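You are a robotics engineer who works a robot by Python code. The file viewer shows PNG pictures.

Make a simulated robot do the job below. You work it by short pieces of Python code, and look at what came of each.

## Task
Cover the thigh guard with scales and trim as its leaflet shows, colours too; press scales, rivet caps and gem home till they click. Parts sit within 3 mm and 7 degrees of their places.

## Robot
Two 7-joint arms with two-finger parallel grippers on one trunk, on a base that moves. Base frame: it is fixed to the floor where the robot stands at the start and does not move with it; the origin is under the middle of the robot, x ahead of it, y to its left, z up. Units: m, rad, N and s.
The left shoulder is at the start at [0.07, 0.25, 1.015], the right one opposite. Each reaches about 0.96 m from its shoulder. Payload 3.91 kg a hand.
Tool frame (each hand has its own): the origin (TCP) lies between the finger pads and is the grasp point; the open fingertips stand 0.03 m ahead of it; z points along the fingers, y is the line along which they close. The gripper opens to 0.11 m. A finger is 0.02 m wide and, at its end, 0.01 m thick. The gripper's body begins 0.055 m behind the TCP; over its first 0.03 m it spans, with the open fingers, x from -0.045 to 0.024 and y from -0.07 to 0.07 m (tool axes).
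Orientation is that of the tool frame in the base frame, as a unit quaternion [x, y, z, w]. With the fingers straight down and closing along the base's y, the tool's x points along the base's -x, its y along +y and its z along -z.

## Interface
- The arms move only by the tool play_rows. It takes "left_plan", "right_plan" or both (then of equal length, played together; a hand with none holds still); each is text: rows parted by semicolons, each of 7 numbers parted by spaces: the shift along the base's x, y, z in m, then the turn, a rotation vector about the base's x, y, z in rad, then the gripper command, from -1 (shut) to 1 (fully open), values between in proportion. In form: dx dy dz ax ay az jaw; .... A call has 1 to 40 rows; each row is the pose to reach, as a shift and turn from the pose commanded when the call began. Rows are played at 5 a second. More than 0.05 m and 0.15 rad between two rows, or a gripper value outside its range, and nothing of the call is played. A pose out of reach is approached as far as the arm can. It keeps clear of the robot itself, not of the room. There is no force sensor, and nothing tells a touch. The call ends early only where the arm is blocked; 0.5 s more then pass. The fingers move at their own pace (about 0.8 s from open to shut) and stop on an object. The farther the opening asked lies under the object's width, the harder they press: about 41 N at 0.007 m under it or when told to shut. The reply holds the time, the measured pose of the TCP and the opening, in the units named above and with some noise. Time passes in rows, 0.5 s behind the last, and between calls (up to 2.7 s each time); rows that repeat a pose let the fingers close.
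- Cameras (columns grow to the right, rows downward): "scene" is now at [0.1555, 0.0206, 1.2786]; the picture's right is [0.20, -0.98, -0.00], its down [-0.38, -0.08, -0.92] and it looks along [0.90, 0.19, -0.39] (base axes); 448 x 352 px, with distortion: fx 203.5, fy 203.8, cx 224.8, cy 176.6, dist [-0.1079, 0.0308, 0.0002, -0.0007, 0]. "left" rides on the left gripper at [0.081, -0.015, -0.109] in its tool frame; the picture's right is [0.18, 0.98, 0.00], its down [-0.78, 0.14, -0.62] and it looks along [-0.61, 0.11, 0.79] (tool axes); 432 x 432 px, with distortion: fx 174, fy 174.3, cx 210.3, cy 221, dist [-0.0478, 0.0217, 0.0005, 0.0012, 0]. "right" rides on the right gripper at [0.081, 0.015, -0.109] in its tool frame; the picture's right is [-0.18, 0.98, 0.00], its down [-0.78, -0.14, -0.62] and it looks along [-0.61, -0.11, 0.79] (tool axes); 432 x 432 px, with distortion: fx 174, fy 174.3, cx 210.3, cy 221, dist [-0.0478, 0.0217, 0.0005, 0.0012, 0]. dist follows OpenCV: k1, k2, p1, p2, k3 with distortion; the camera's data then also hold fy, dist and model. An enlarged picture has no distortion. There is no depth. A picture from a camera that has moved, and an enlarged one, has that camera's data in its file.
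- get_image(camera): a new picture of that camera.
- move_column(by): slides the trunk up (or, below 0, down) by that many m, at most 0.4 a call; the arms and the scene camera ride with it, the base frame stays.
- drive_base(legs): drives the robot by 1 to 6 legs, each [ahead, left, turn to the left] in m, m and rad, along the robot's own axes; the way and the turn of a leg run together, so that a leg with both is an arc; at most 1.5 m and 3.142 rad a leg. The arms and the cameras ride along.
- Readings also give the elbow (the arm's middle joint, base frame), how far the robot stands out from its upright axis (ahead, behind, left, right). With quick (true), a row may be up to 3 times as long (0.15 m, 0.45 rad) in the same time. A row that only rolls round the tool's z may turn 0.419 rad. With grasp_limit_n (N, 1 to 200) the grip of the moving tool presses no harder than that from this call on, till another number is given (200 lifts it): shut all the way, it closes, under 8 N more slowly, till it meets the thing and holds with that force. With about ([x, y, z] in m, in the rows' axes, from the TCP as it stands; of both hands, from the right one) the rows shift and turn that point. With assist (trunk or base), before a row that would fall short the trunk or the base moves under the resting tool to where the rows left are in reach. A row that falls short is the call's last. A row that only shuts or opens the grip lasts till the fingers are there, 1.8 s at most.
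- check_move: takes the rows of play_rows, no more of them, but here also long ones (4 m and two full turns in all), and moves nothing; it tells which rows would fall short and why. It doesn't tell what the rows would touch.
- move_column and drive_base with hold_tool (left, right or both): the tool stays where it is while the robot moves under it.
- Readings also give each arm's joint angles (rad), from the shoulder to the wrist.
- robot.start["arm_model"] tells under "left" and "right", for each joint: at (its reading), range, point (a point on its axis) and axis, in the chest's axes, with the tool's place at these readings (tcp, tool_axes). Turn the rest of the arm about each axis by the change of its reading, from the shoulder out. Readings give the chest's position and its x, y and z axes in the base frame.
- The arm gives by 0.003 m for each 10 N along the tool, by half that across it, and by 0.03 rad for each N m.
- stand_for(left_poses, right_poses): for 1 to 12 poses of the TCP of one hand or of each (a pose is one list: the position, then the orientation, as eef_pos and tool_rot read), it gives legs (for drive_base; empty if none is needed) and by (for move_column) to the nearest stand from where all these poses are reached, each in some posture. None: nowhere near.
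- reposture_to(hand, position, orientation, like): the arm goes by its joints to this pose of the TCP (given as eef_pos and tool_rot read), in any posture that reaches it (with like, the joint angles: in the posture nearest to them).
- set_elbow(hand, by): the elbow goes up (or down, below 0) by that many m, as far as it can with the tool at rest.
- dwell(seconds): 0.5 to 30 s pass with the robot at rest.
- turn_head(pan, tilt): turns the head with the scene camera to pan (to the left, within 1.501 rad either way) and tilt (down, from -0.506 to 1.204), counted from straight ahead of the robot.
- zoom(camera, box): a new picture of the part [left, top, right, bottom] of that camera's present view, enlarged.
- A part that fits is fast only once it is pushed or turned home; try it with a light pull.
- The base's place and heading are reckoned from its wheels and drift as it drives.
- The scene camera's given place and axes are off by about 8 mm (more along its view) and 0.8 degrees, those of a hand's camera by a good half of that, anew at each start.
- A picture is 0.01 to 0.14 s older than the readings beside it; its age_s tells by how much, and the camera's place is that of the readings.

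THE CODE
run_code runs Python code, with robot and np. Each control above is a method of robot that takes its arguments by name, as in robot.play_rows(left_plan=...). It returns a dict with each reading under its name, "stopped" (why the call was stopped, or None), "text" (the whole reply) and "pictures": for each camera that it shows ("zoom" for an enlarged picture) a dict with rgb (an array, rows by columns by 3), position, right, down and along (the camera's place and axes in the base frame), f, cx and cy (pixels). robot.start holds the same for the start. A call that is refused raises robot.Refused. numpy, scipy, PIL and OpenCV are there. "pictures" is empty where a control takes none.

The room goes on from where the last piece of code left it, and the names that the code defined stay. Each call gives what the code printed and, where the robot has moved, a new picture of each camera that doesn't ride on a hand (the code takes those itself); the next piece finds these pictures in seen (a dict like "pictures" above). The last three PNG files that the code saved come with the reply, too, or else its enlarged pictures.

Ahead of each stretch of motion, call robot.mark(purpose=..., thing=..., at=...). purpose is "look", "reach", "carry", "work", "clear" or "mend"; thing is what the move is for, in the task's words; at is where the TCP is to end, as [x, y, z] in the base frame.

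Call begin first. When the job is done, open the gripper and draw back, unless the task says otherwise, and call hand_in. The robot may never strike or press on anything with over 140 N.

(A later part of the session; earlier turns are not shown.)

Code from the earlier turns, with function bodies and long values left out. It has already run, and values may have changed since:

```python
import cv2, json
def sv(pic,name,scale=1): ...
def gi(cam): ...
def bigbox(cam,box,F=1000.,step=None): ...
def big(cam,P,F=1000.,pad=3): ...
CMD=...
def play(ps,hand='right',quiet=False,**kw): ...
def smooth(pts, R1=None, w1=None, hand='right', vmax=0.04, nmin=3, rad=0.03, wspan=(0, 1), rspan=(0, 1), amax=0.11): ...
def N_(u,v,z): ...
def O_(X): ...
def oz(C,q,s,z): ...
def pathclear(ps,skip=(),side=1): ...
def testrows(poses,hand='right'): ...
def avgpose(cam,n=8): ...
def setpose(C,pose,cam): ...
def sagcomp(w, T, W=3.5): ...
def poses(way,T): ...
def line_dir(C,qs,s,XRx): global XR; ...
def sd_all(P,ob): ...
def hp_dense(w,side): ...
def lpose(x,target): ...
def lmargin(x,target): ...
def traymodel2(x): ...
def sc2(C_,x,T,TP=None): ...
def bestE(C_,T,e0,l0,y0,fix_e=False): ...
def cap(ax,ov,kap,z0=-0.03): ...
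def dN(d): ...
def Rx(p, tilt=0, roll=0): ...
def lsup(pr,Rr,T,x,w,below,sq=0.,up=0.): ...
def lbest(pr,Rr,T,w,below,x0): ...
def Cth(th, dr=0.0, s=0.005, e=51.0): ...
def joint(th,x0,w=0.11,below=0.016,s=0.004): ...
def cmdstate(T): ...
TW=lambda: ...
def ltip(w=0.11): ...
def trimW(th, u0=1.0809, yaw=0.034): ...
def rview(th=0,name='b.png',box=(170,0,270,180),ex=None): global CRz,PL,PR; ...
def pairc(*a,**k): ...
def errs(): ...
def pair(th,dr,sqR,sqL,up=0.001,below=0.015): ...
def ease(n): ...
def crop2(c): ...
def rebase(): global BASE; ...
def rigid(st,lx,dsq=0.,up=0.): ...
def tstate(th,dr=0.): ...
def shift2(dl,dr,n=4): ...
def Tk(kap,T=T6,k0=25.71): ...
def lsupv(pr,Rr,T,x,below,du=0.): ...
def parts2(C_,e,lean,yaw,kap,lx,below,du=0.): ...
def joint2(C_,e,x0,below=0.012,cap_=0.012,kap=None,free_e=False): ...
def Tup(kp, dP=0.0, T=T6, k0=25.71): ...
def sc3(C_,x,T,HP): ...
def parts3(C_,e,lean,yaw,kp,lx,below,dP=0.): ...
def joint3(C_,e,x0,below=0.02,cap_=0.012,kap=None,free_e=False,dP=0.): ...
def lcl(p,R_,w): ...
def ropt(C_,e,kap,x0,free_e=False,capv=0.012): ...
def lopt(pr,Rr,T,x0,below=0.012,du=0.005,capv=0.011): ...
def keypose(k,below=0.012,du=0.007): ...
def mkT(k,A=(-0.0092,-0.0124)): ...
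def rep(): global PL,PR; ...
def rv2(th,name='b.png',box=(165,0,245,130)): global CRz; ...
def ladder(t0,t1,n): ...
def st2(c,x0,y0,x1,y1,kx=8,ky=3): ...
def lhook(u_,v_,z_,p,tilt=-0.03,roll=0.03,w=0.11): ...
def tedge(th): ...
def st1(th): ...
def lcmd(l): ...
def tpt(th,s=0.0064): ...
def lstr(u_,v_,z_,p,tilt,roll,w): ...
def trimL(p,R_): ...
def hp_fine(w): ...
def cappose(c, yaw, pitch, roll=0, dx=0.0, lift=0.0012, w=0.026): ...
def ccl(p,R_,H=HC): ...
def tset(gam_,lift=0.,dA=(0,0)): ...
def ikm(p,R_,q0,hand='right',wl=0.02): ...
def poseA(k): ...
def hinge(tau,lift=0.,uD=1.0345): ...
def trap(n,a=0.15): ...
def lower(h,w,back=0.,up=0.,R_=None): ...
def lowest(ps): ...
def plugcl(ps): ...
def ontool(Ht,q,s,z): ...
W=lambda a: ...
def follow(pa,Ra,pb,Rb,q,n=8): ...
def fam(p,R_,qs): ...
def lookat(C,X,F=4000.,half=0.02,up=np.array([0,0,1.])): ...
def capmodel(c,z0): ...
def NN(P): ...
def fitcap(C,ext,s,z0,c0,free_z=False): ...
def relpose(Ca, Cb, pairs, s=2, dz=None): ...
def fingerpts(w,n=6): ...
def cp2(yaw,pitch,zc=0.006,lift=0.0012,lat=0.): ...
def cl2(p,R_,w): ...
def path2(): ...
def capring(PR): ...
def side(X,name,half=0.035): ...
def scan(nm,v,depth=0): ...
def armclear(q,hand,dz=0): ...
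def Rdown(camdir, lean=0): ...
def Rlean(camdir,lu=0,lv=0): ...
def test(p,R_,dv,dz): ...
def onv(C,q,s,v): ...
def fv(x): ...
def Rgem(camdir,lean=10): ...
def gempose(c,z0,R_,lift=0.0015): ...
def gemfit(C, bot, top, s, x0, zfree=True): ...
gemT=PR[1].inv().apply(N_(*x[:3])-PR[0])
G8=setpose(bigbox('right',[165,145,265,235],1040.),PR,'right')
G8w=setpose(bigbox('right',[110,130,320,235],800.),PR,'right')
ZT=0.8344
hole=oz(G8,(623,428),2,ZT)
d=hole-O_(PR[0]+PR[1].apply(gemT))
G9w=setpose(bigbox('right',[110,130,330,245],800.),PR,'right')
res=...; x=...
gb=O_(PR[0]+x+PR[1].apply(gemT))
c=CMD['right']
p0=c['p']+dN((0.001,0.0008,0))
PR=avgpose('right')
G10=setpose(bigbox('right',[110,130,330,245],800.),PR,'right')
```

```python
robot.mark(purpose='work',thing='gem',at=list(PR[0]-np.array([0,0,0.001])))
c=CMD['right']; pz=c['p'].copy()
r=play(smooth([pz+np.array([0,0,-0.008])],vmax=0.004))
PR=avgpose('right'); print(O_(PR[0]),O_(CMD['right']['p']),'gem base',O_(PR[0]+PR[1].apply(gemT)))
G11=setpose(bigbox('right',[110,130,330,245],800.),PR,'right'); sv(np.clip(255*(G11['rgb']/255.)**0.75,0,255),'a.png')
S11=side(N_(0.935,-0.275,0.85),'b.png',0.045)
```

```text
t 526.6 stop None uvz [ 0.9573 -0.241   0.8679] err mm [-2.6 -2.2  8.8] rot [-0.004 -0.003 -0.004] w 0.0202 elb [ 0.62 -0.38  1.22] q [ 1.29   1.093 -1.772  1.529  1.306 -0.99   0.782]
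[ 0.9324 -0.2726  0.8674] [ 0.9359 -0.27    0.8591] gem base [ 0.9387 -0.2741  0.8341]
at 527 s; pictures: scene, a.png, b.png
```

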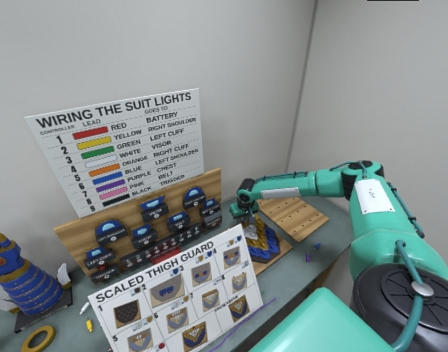

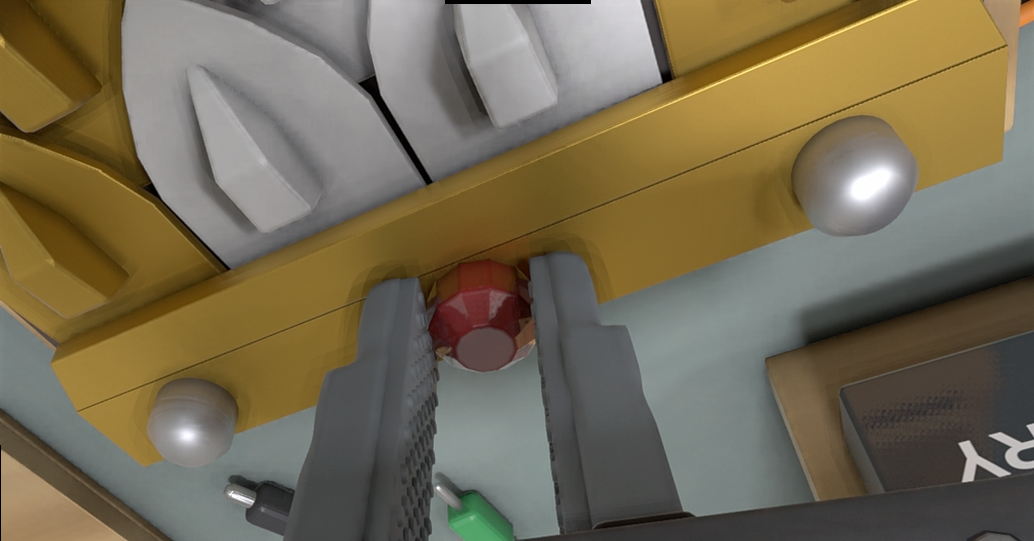

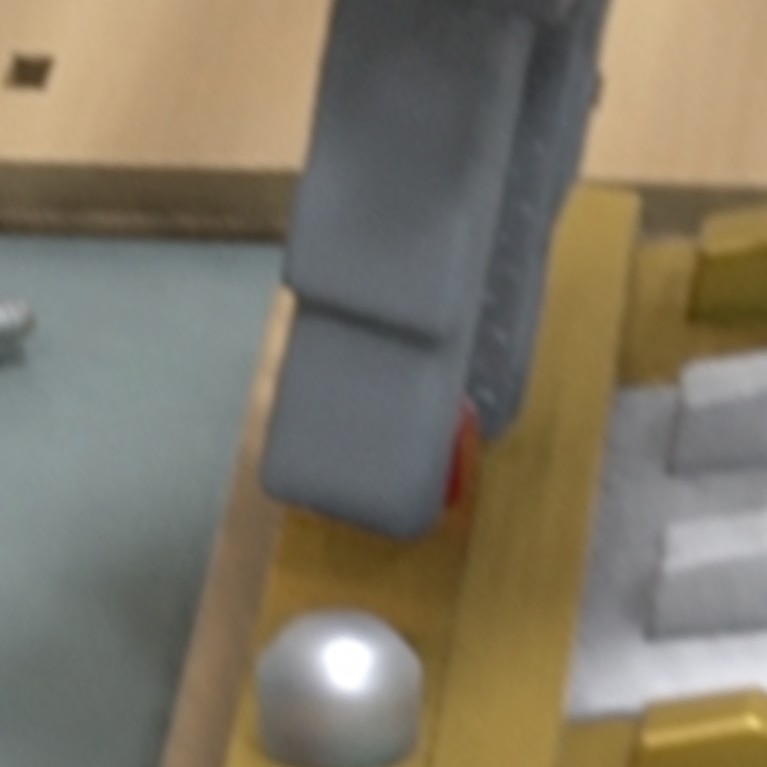

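```python
pn=pz+np.array([0,0,-0.0003])
r=play(smooth([pn],vmax=0.008),quiet=True)
r=play([(pn,c['R'],0.0),(pn+np.array([0,0,0.002]),c['R'],0.0),(pn+np.array([0,0,0.004]),c['R'],0.0)],grasp_limit_n=2)
PR=avgpose('right'); print(O_(PR[0]),O_(CMD['right']['p']),'gem base',O_(PR[0]+PR[1].apply(gemT)))
G12=setpose(bigbox('right',[110,130,330,245],800.),PR,'right'); sv(np.clip(255*(G12['rgb']/255.)**0.75,0,255),'a.png')
S12=side(N_(0.935,-0.275,0.85),'b.png',0.045)
```

```text
t 528.5 stop None uvz [ 0.9567 -0.2432  0.8698] err mm [-3.3 -4.4 -1. ] rot [-0.007  0.002 -0.004] w 0.021 elb [ 0.63 -0.38  1.22] q [ 1.292  1.1   -1.766  1.539  1.304 -0.998  0.784]
[ 0.9336 -0.2735  0.869 ] [ 0.9359 -0.27    0.8708] gem base [ 0.9397 -0.275   0.8358]
at 528 s; pictures: scene, a.png, b.png
```

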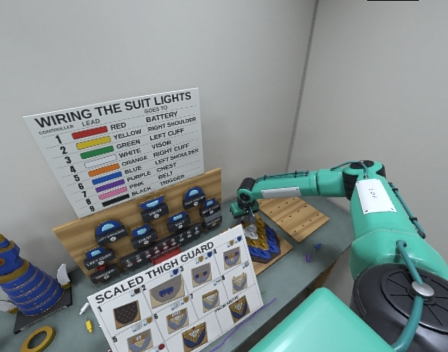

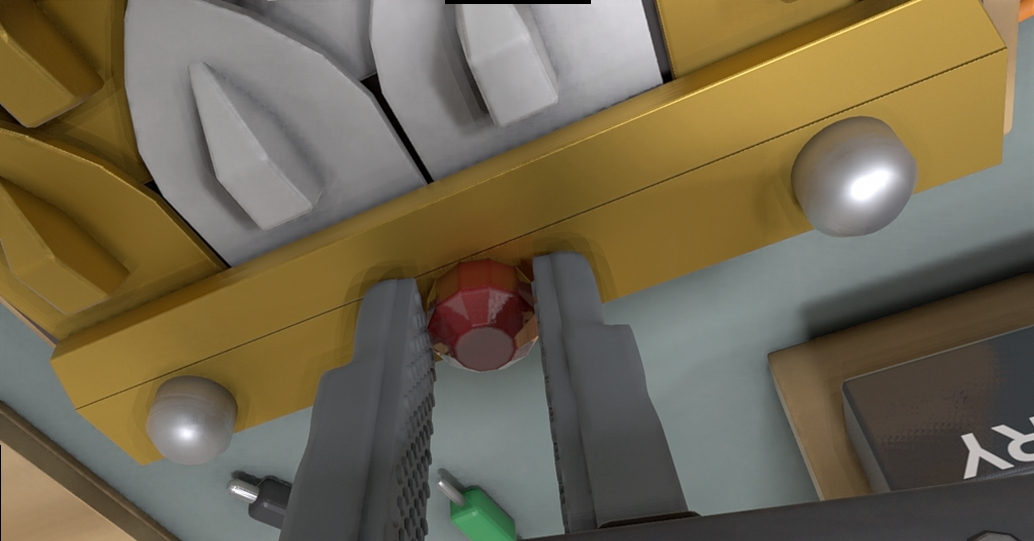

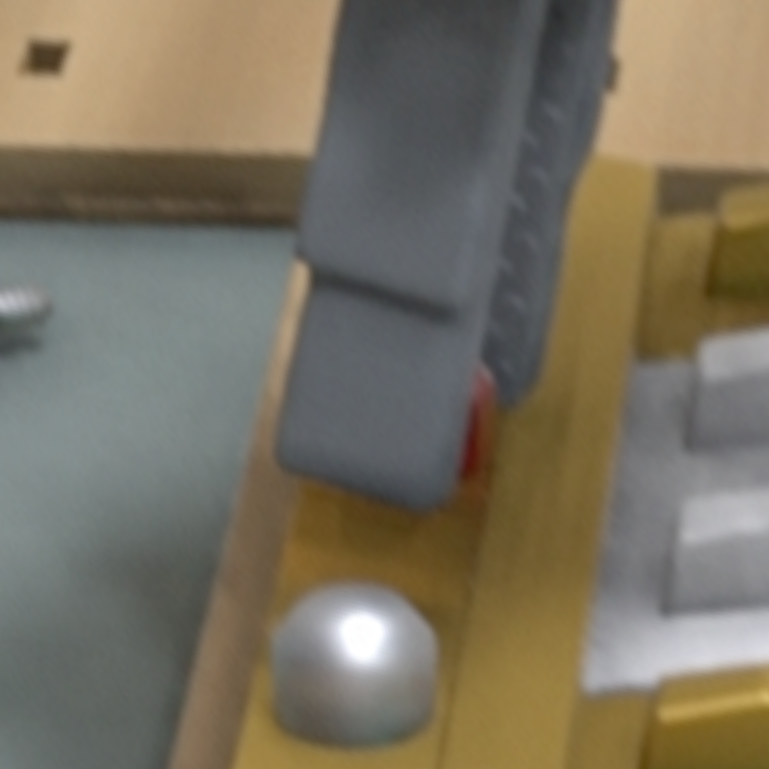

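```python
r=play(smooth([pn+np.array([0,0,0.0003])],vmax=0.004,nmin=2),quiet=True)
c=CMD['right']; endp=N_(0.89,-0.31,1.02)
robot.mark(purpose='clear',thing='gem',at=list(endp))
r=play([(c['p'],c['R'],0.034)],quiet=True,grasp_limit_n=30); print(r['right_grip_width'])
ps=smooth([c['p']+np.array([0,0,0.05]),endp],None,0.08,vmax=0.035,wspan=(0.4,1))
print(pathclear(ps),testrows(ps))
r=play(ps)
PR=avgpose('right'); a=gi('right'); sv(a,'a.png',2)
FZ=setpose(big('right',[N_(u_,v_,0.82) for u_ in(0.71,0.97) for v_ in(-0.40,-0.155)],1040.),PR,'right')
def topview(C,z,u0=0.70,u1=0.98,v0=-0.41,v1=-0.145,s=3800):
    uu=np.arange(u1,u0,-1/s); vv=np.arange(v1,v0,-1/s); o=N_(0,0,z); du=dN((1,0,0)); dv=dN((0,1,0))
    P=o+uu[:,None,None]*du+vv[None,:,None]*dv; d=P-C['position']; zz=d@C['along']
    mx=(C['cx']+C['f']*(d@C['right'])/zz).astype(np.float32); my=(C['cy']+C['f']*(d@C['down'])/zz).astype(np.float32)
    return cv2.remap(np.asarray(C['rgb']),mx,my,cv2.INTER_CUBIC)
sv(np.clip(255*(topview(FZ,0.831)/255.)**0.8,0,255),'b.png')
```

```text
0.0343
(('body/mods', 0.03261051719350731), 0) every row is in reach
t 532.9 stop None uvz [ 0.9131 -0.2838  1.0191] err mm [-2.6 -3.2 -0.9] rot [-0.005 -0.003 -0.002] w 0.0806 elb [ 0.54 -0.43  1.27] q [ 1.532  1.346 -1.703  1.772  1.41  -1.267  0.689]
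at 533 s; pictures: scene, a.png, b.png
```

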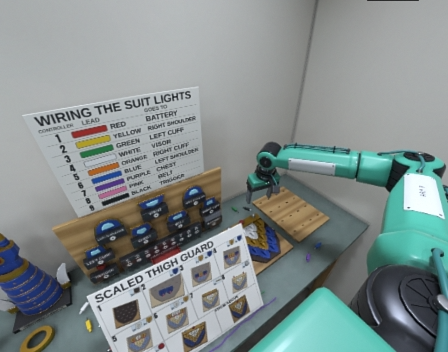

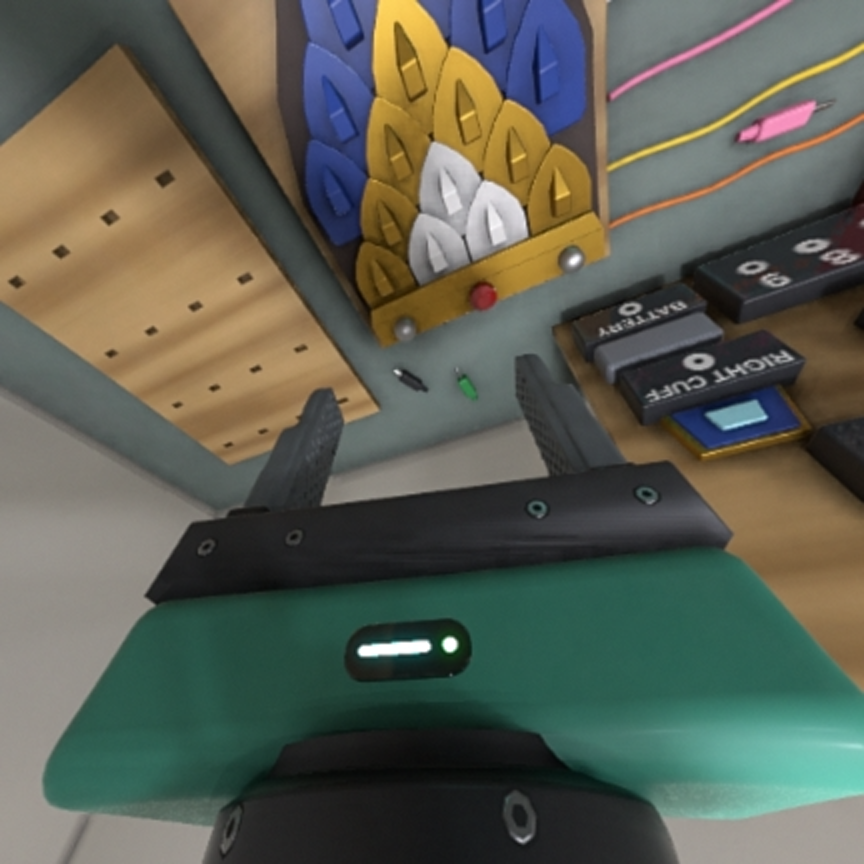

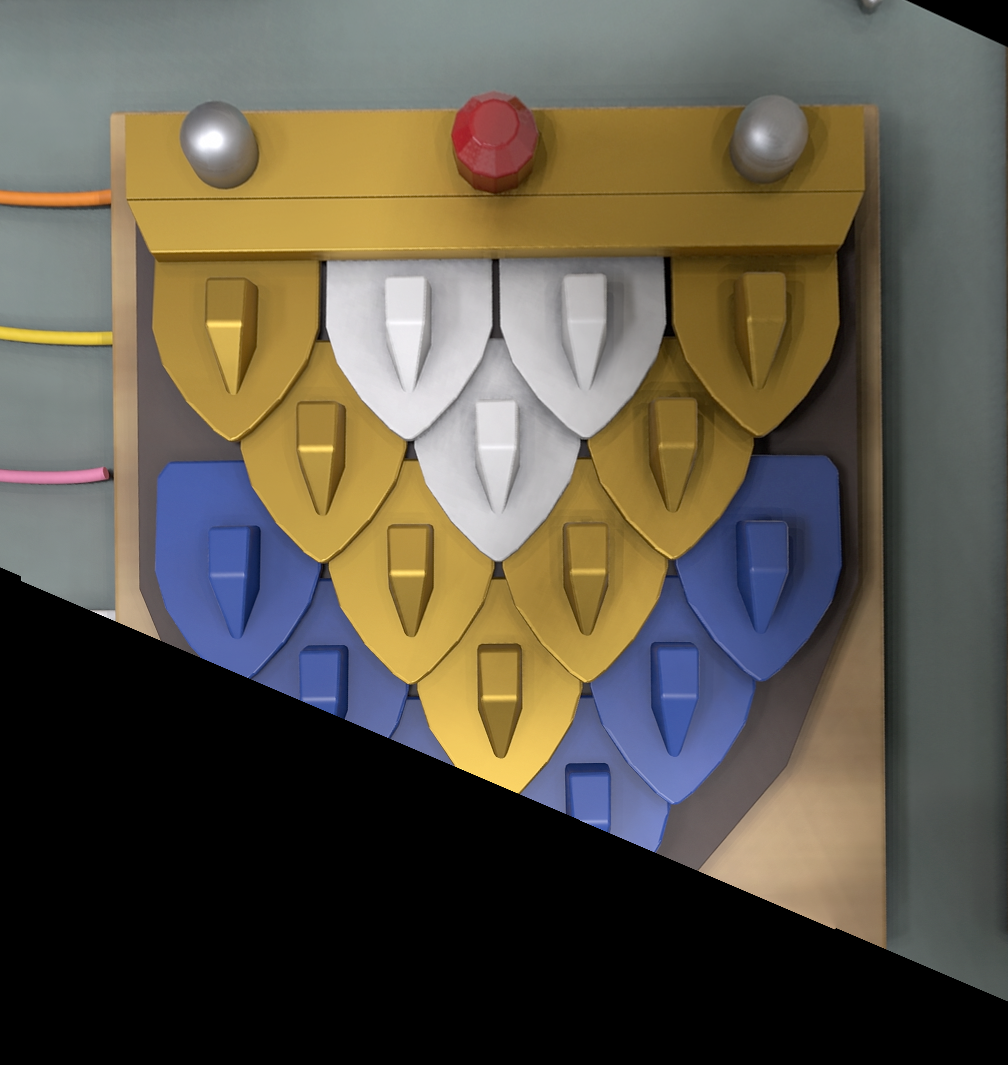

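```python
LF=bigbox('scene',[85,222,265,352],1220.); sv(LF,'a.png')
X=N_(0.86,-0.275,0.83)
Z=big('left',[N_(u_,v_,0.83) for u_ in(0.72,0.97) for v_ in(-0.39,-0.16)],1040.); L_=lookat(Z,X,4200.,0.135); sv(np.clip(255*(L_['rgb']/255.)**0.75,0,255)[250:850],'b.png')
Z=setpose(big('right',[N_(0.936+du,-0.276+dv,0.84) for du in(-.03,.03) for dv in(-.11,.11)],1040.),PR,'right'); L_=lookat(Z,N_(0.936,-0.276,0.838),2000.,0.11); n=L_['rgb'].shape[0]//2; sv(np.clip(255*(L_['rgb']/255.)**0.75,0,255)[n-220:n+260],'c.png')
```

```text
at 533 s; pictures: a.png, b.png, c.png
```

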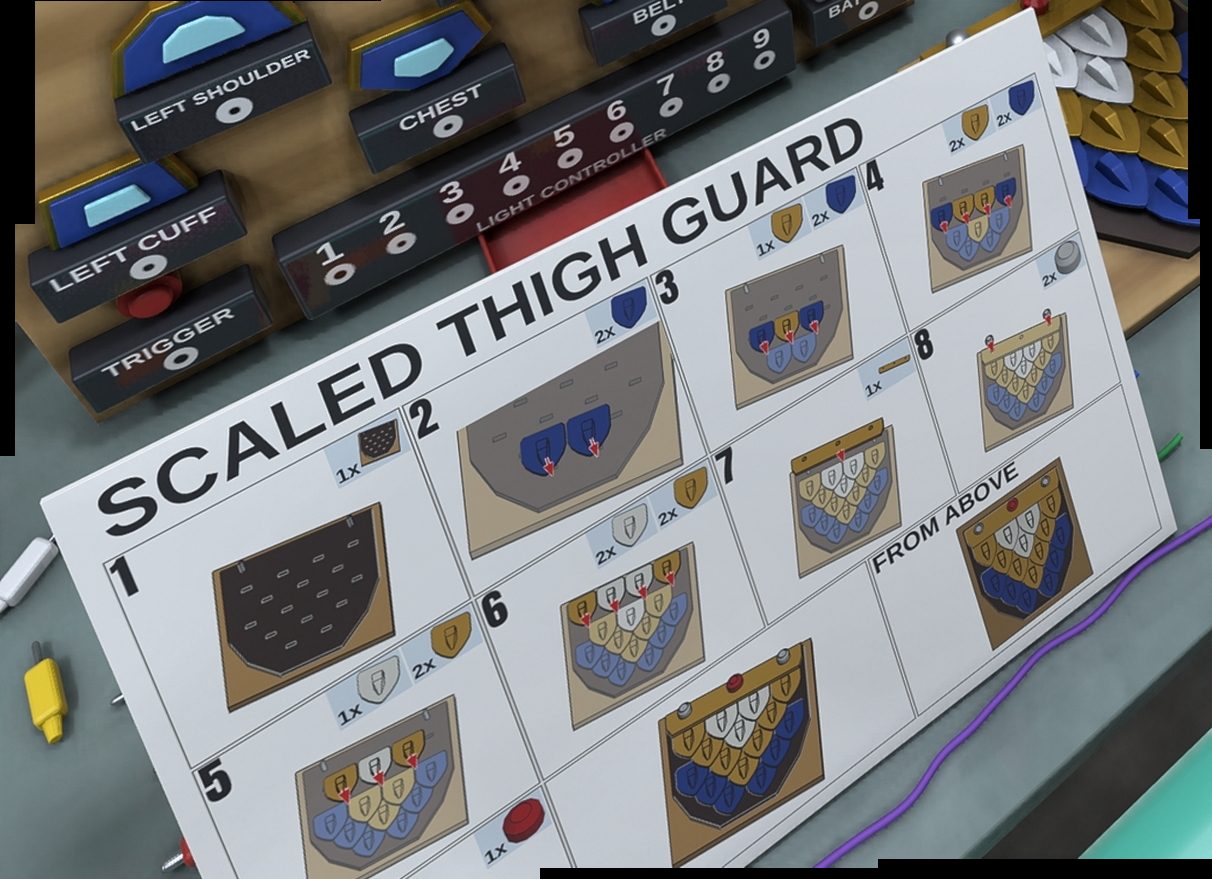

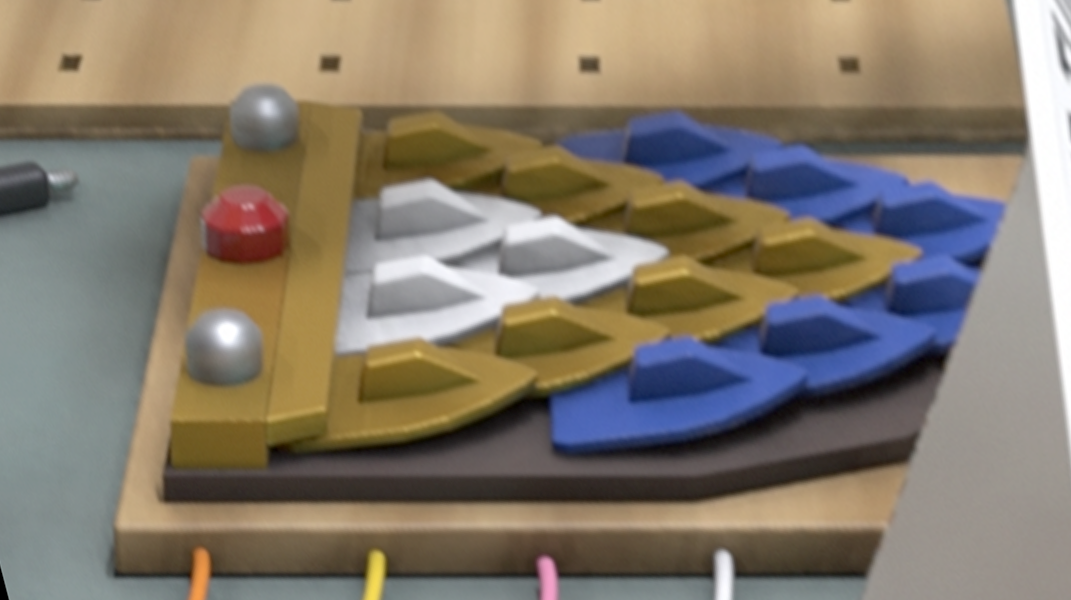

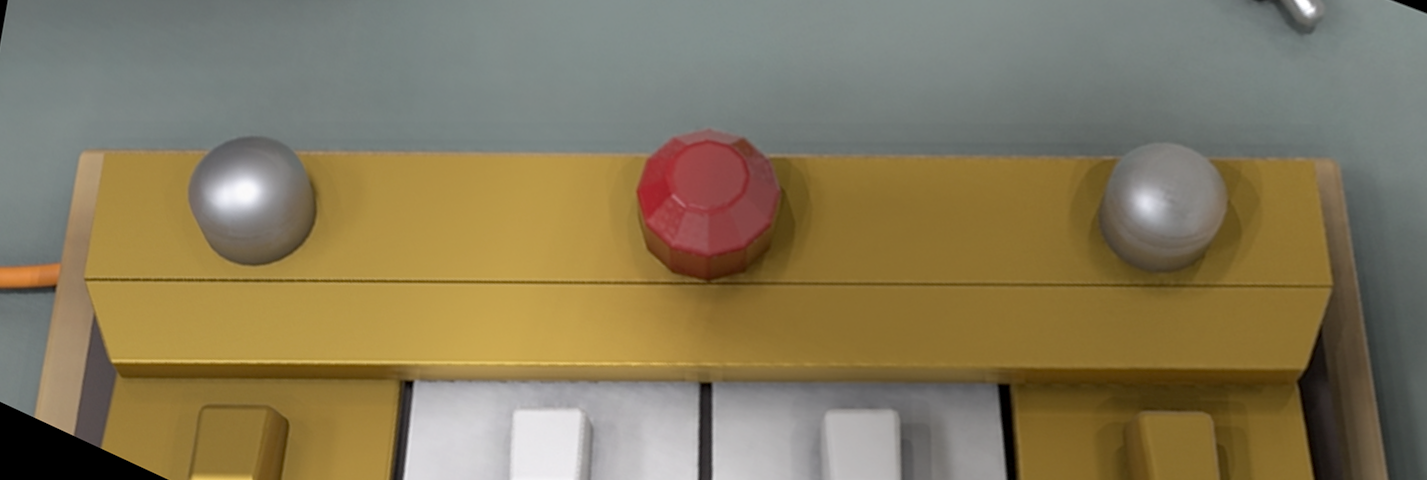

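Request:
hand_in()

```text
Handed in.
```

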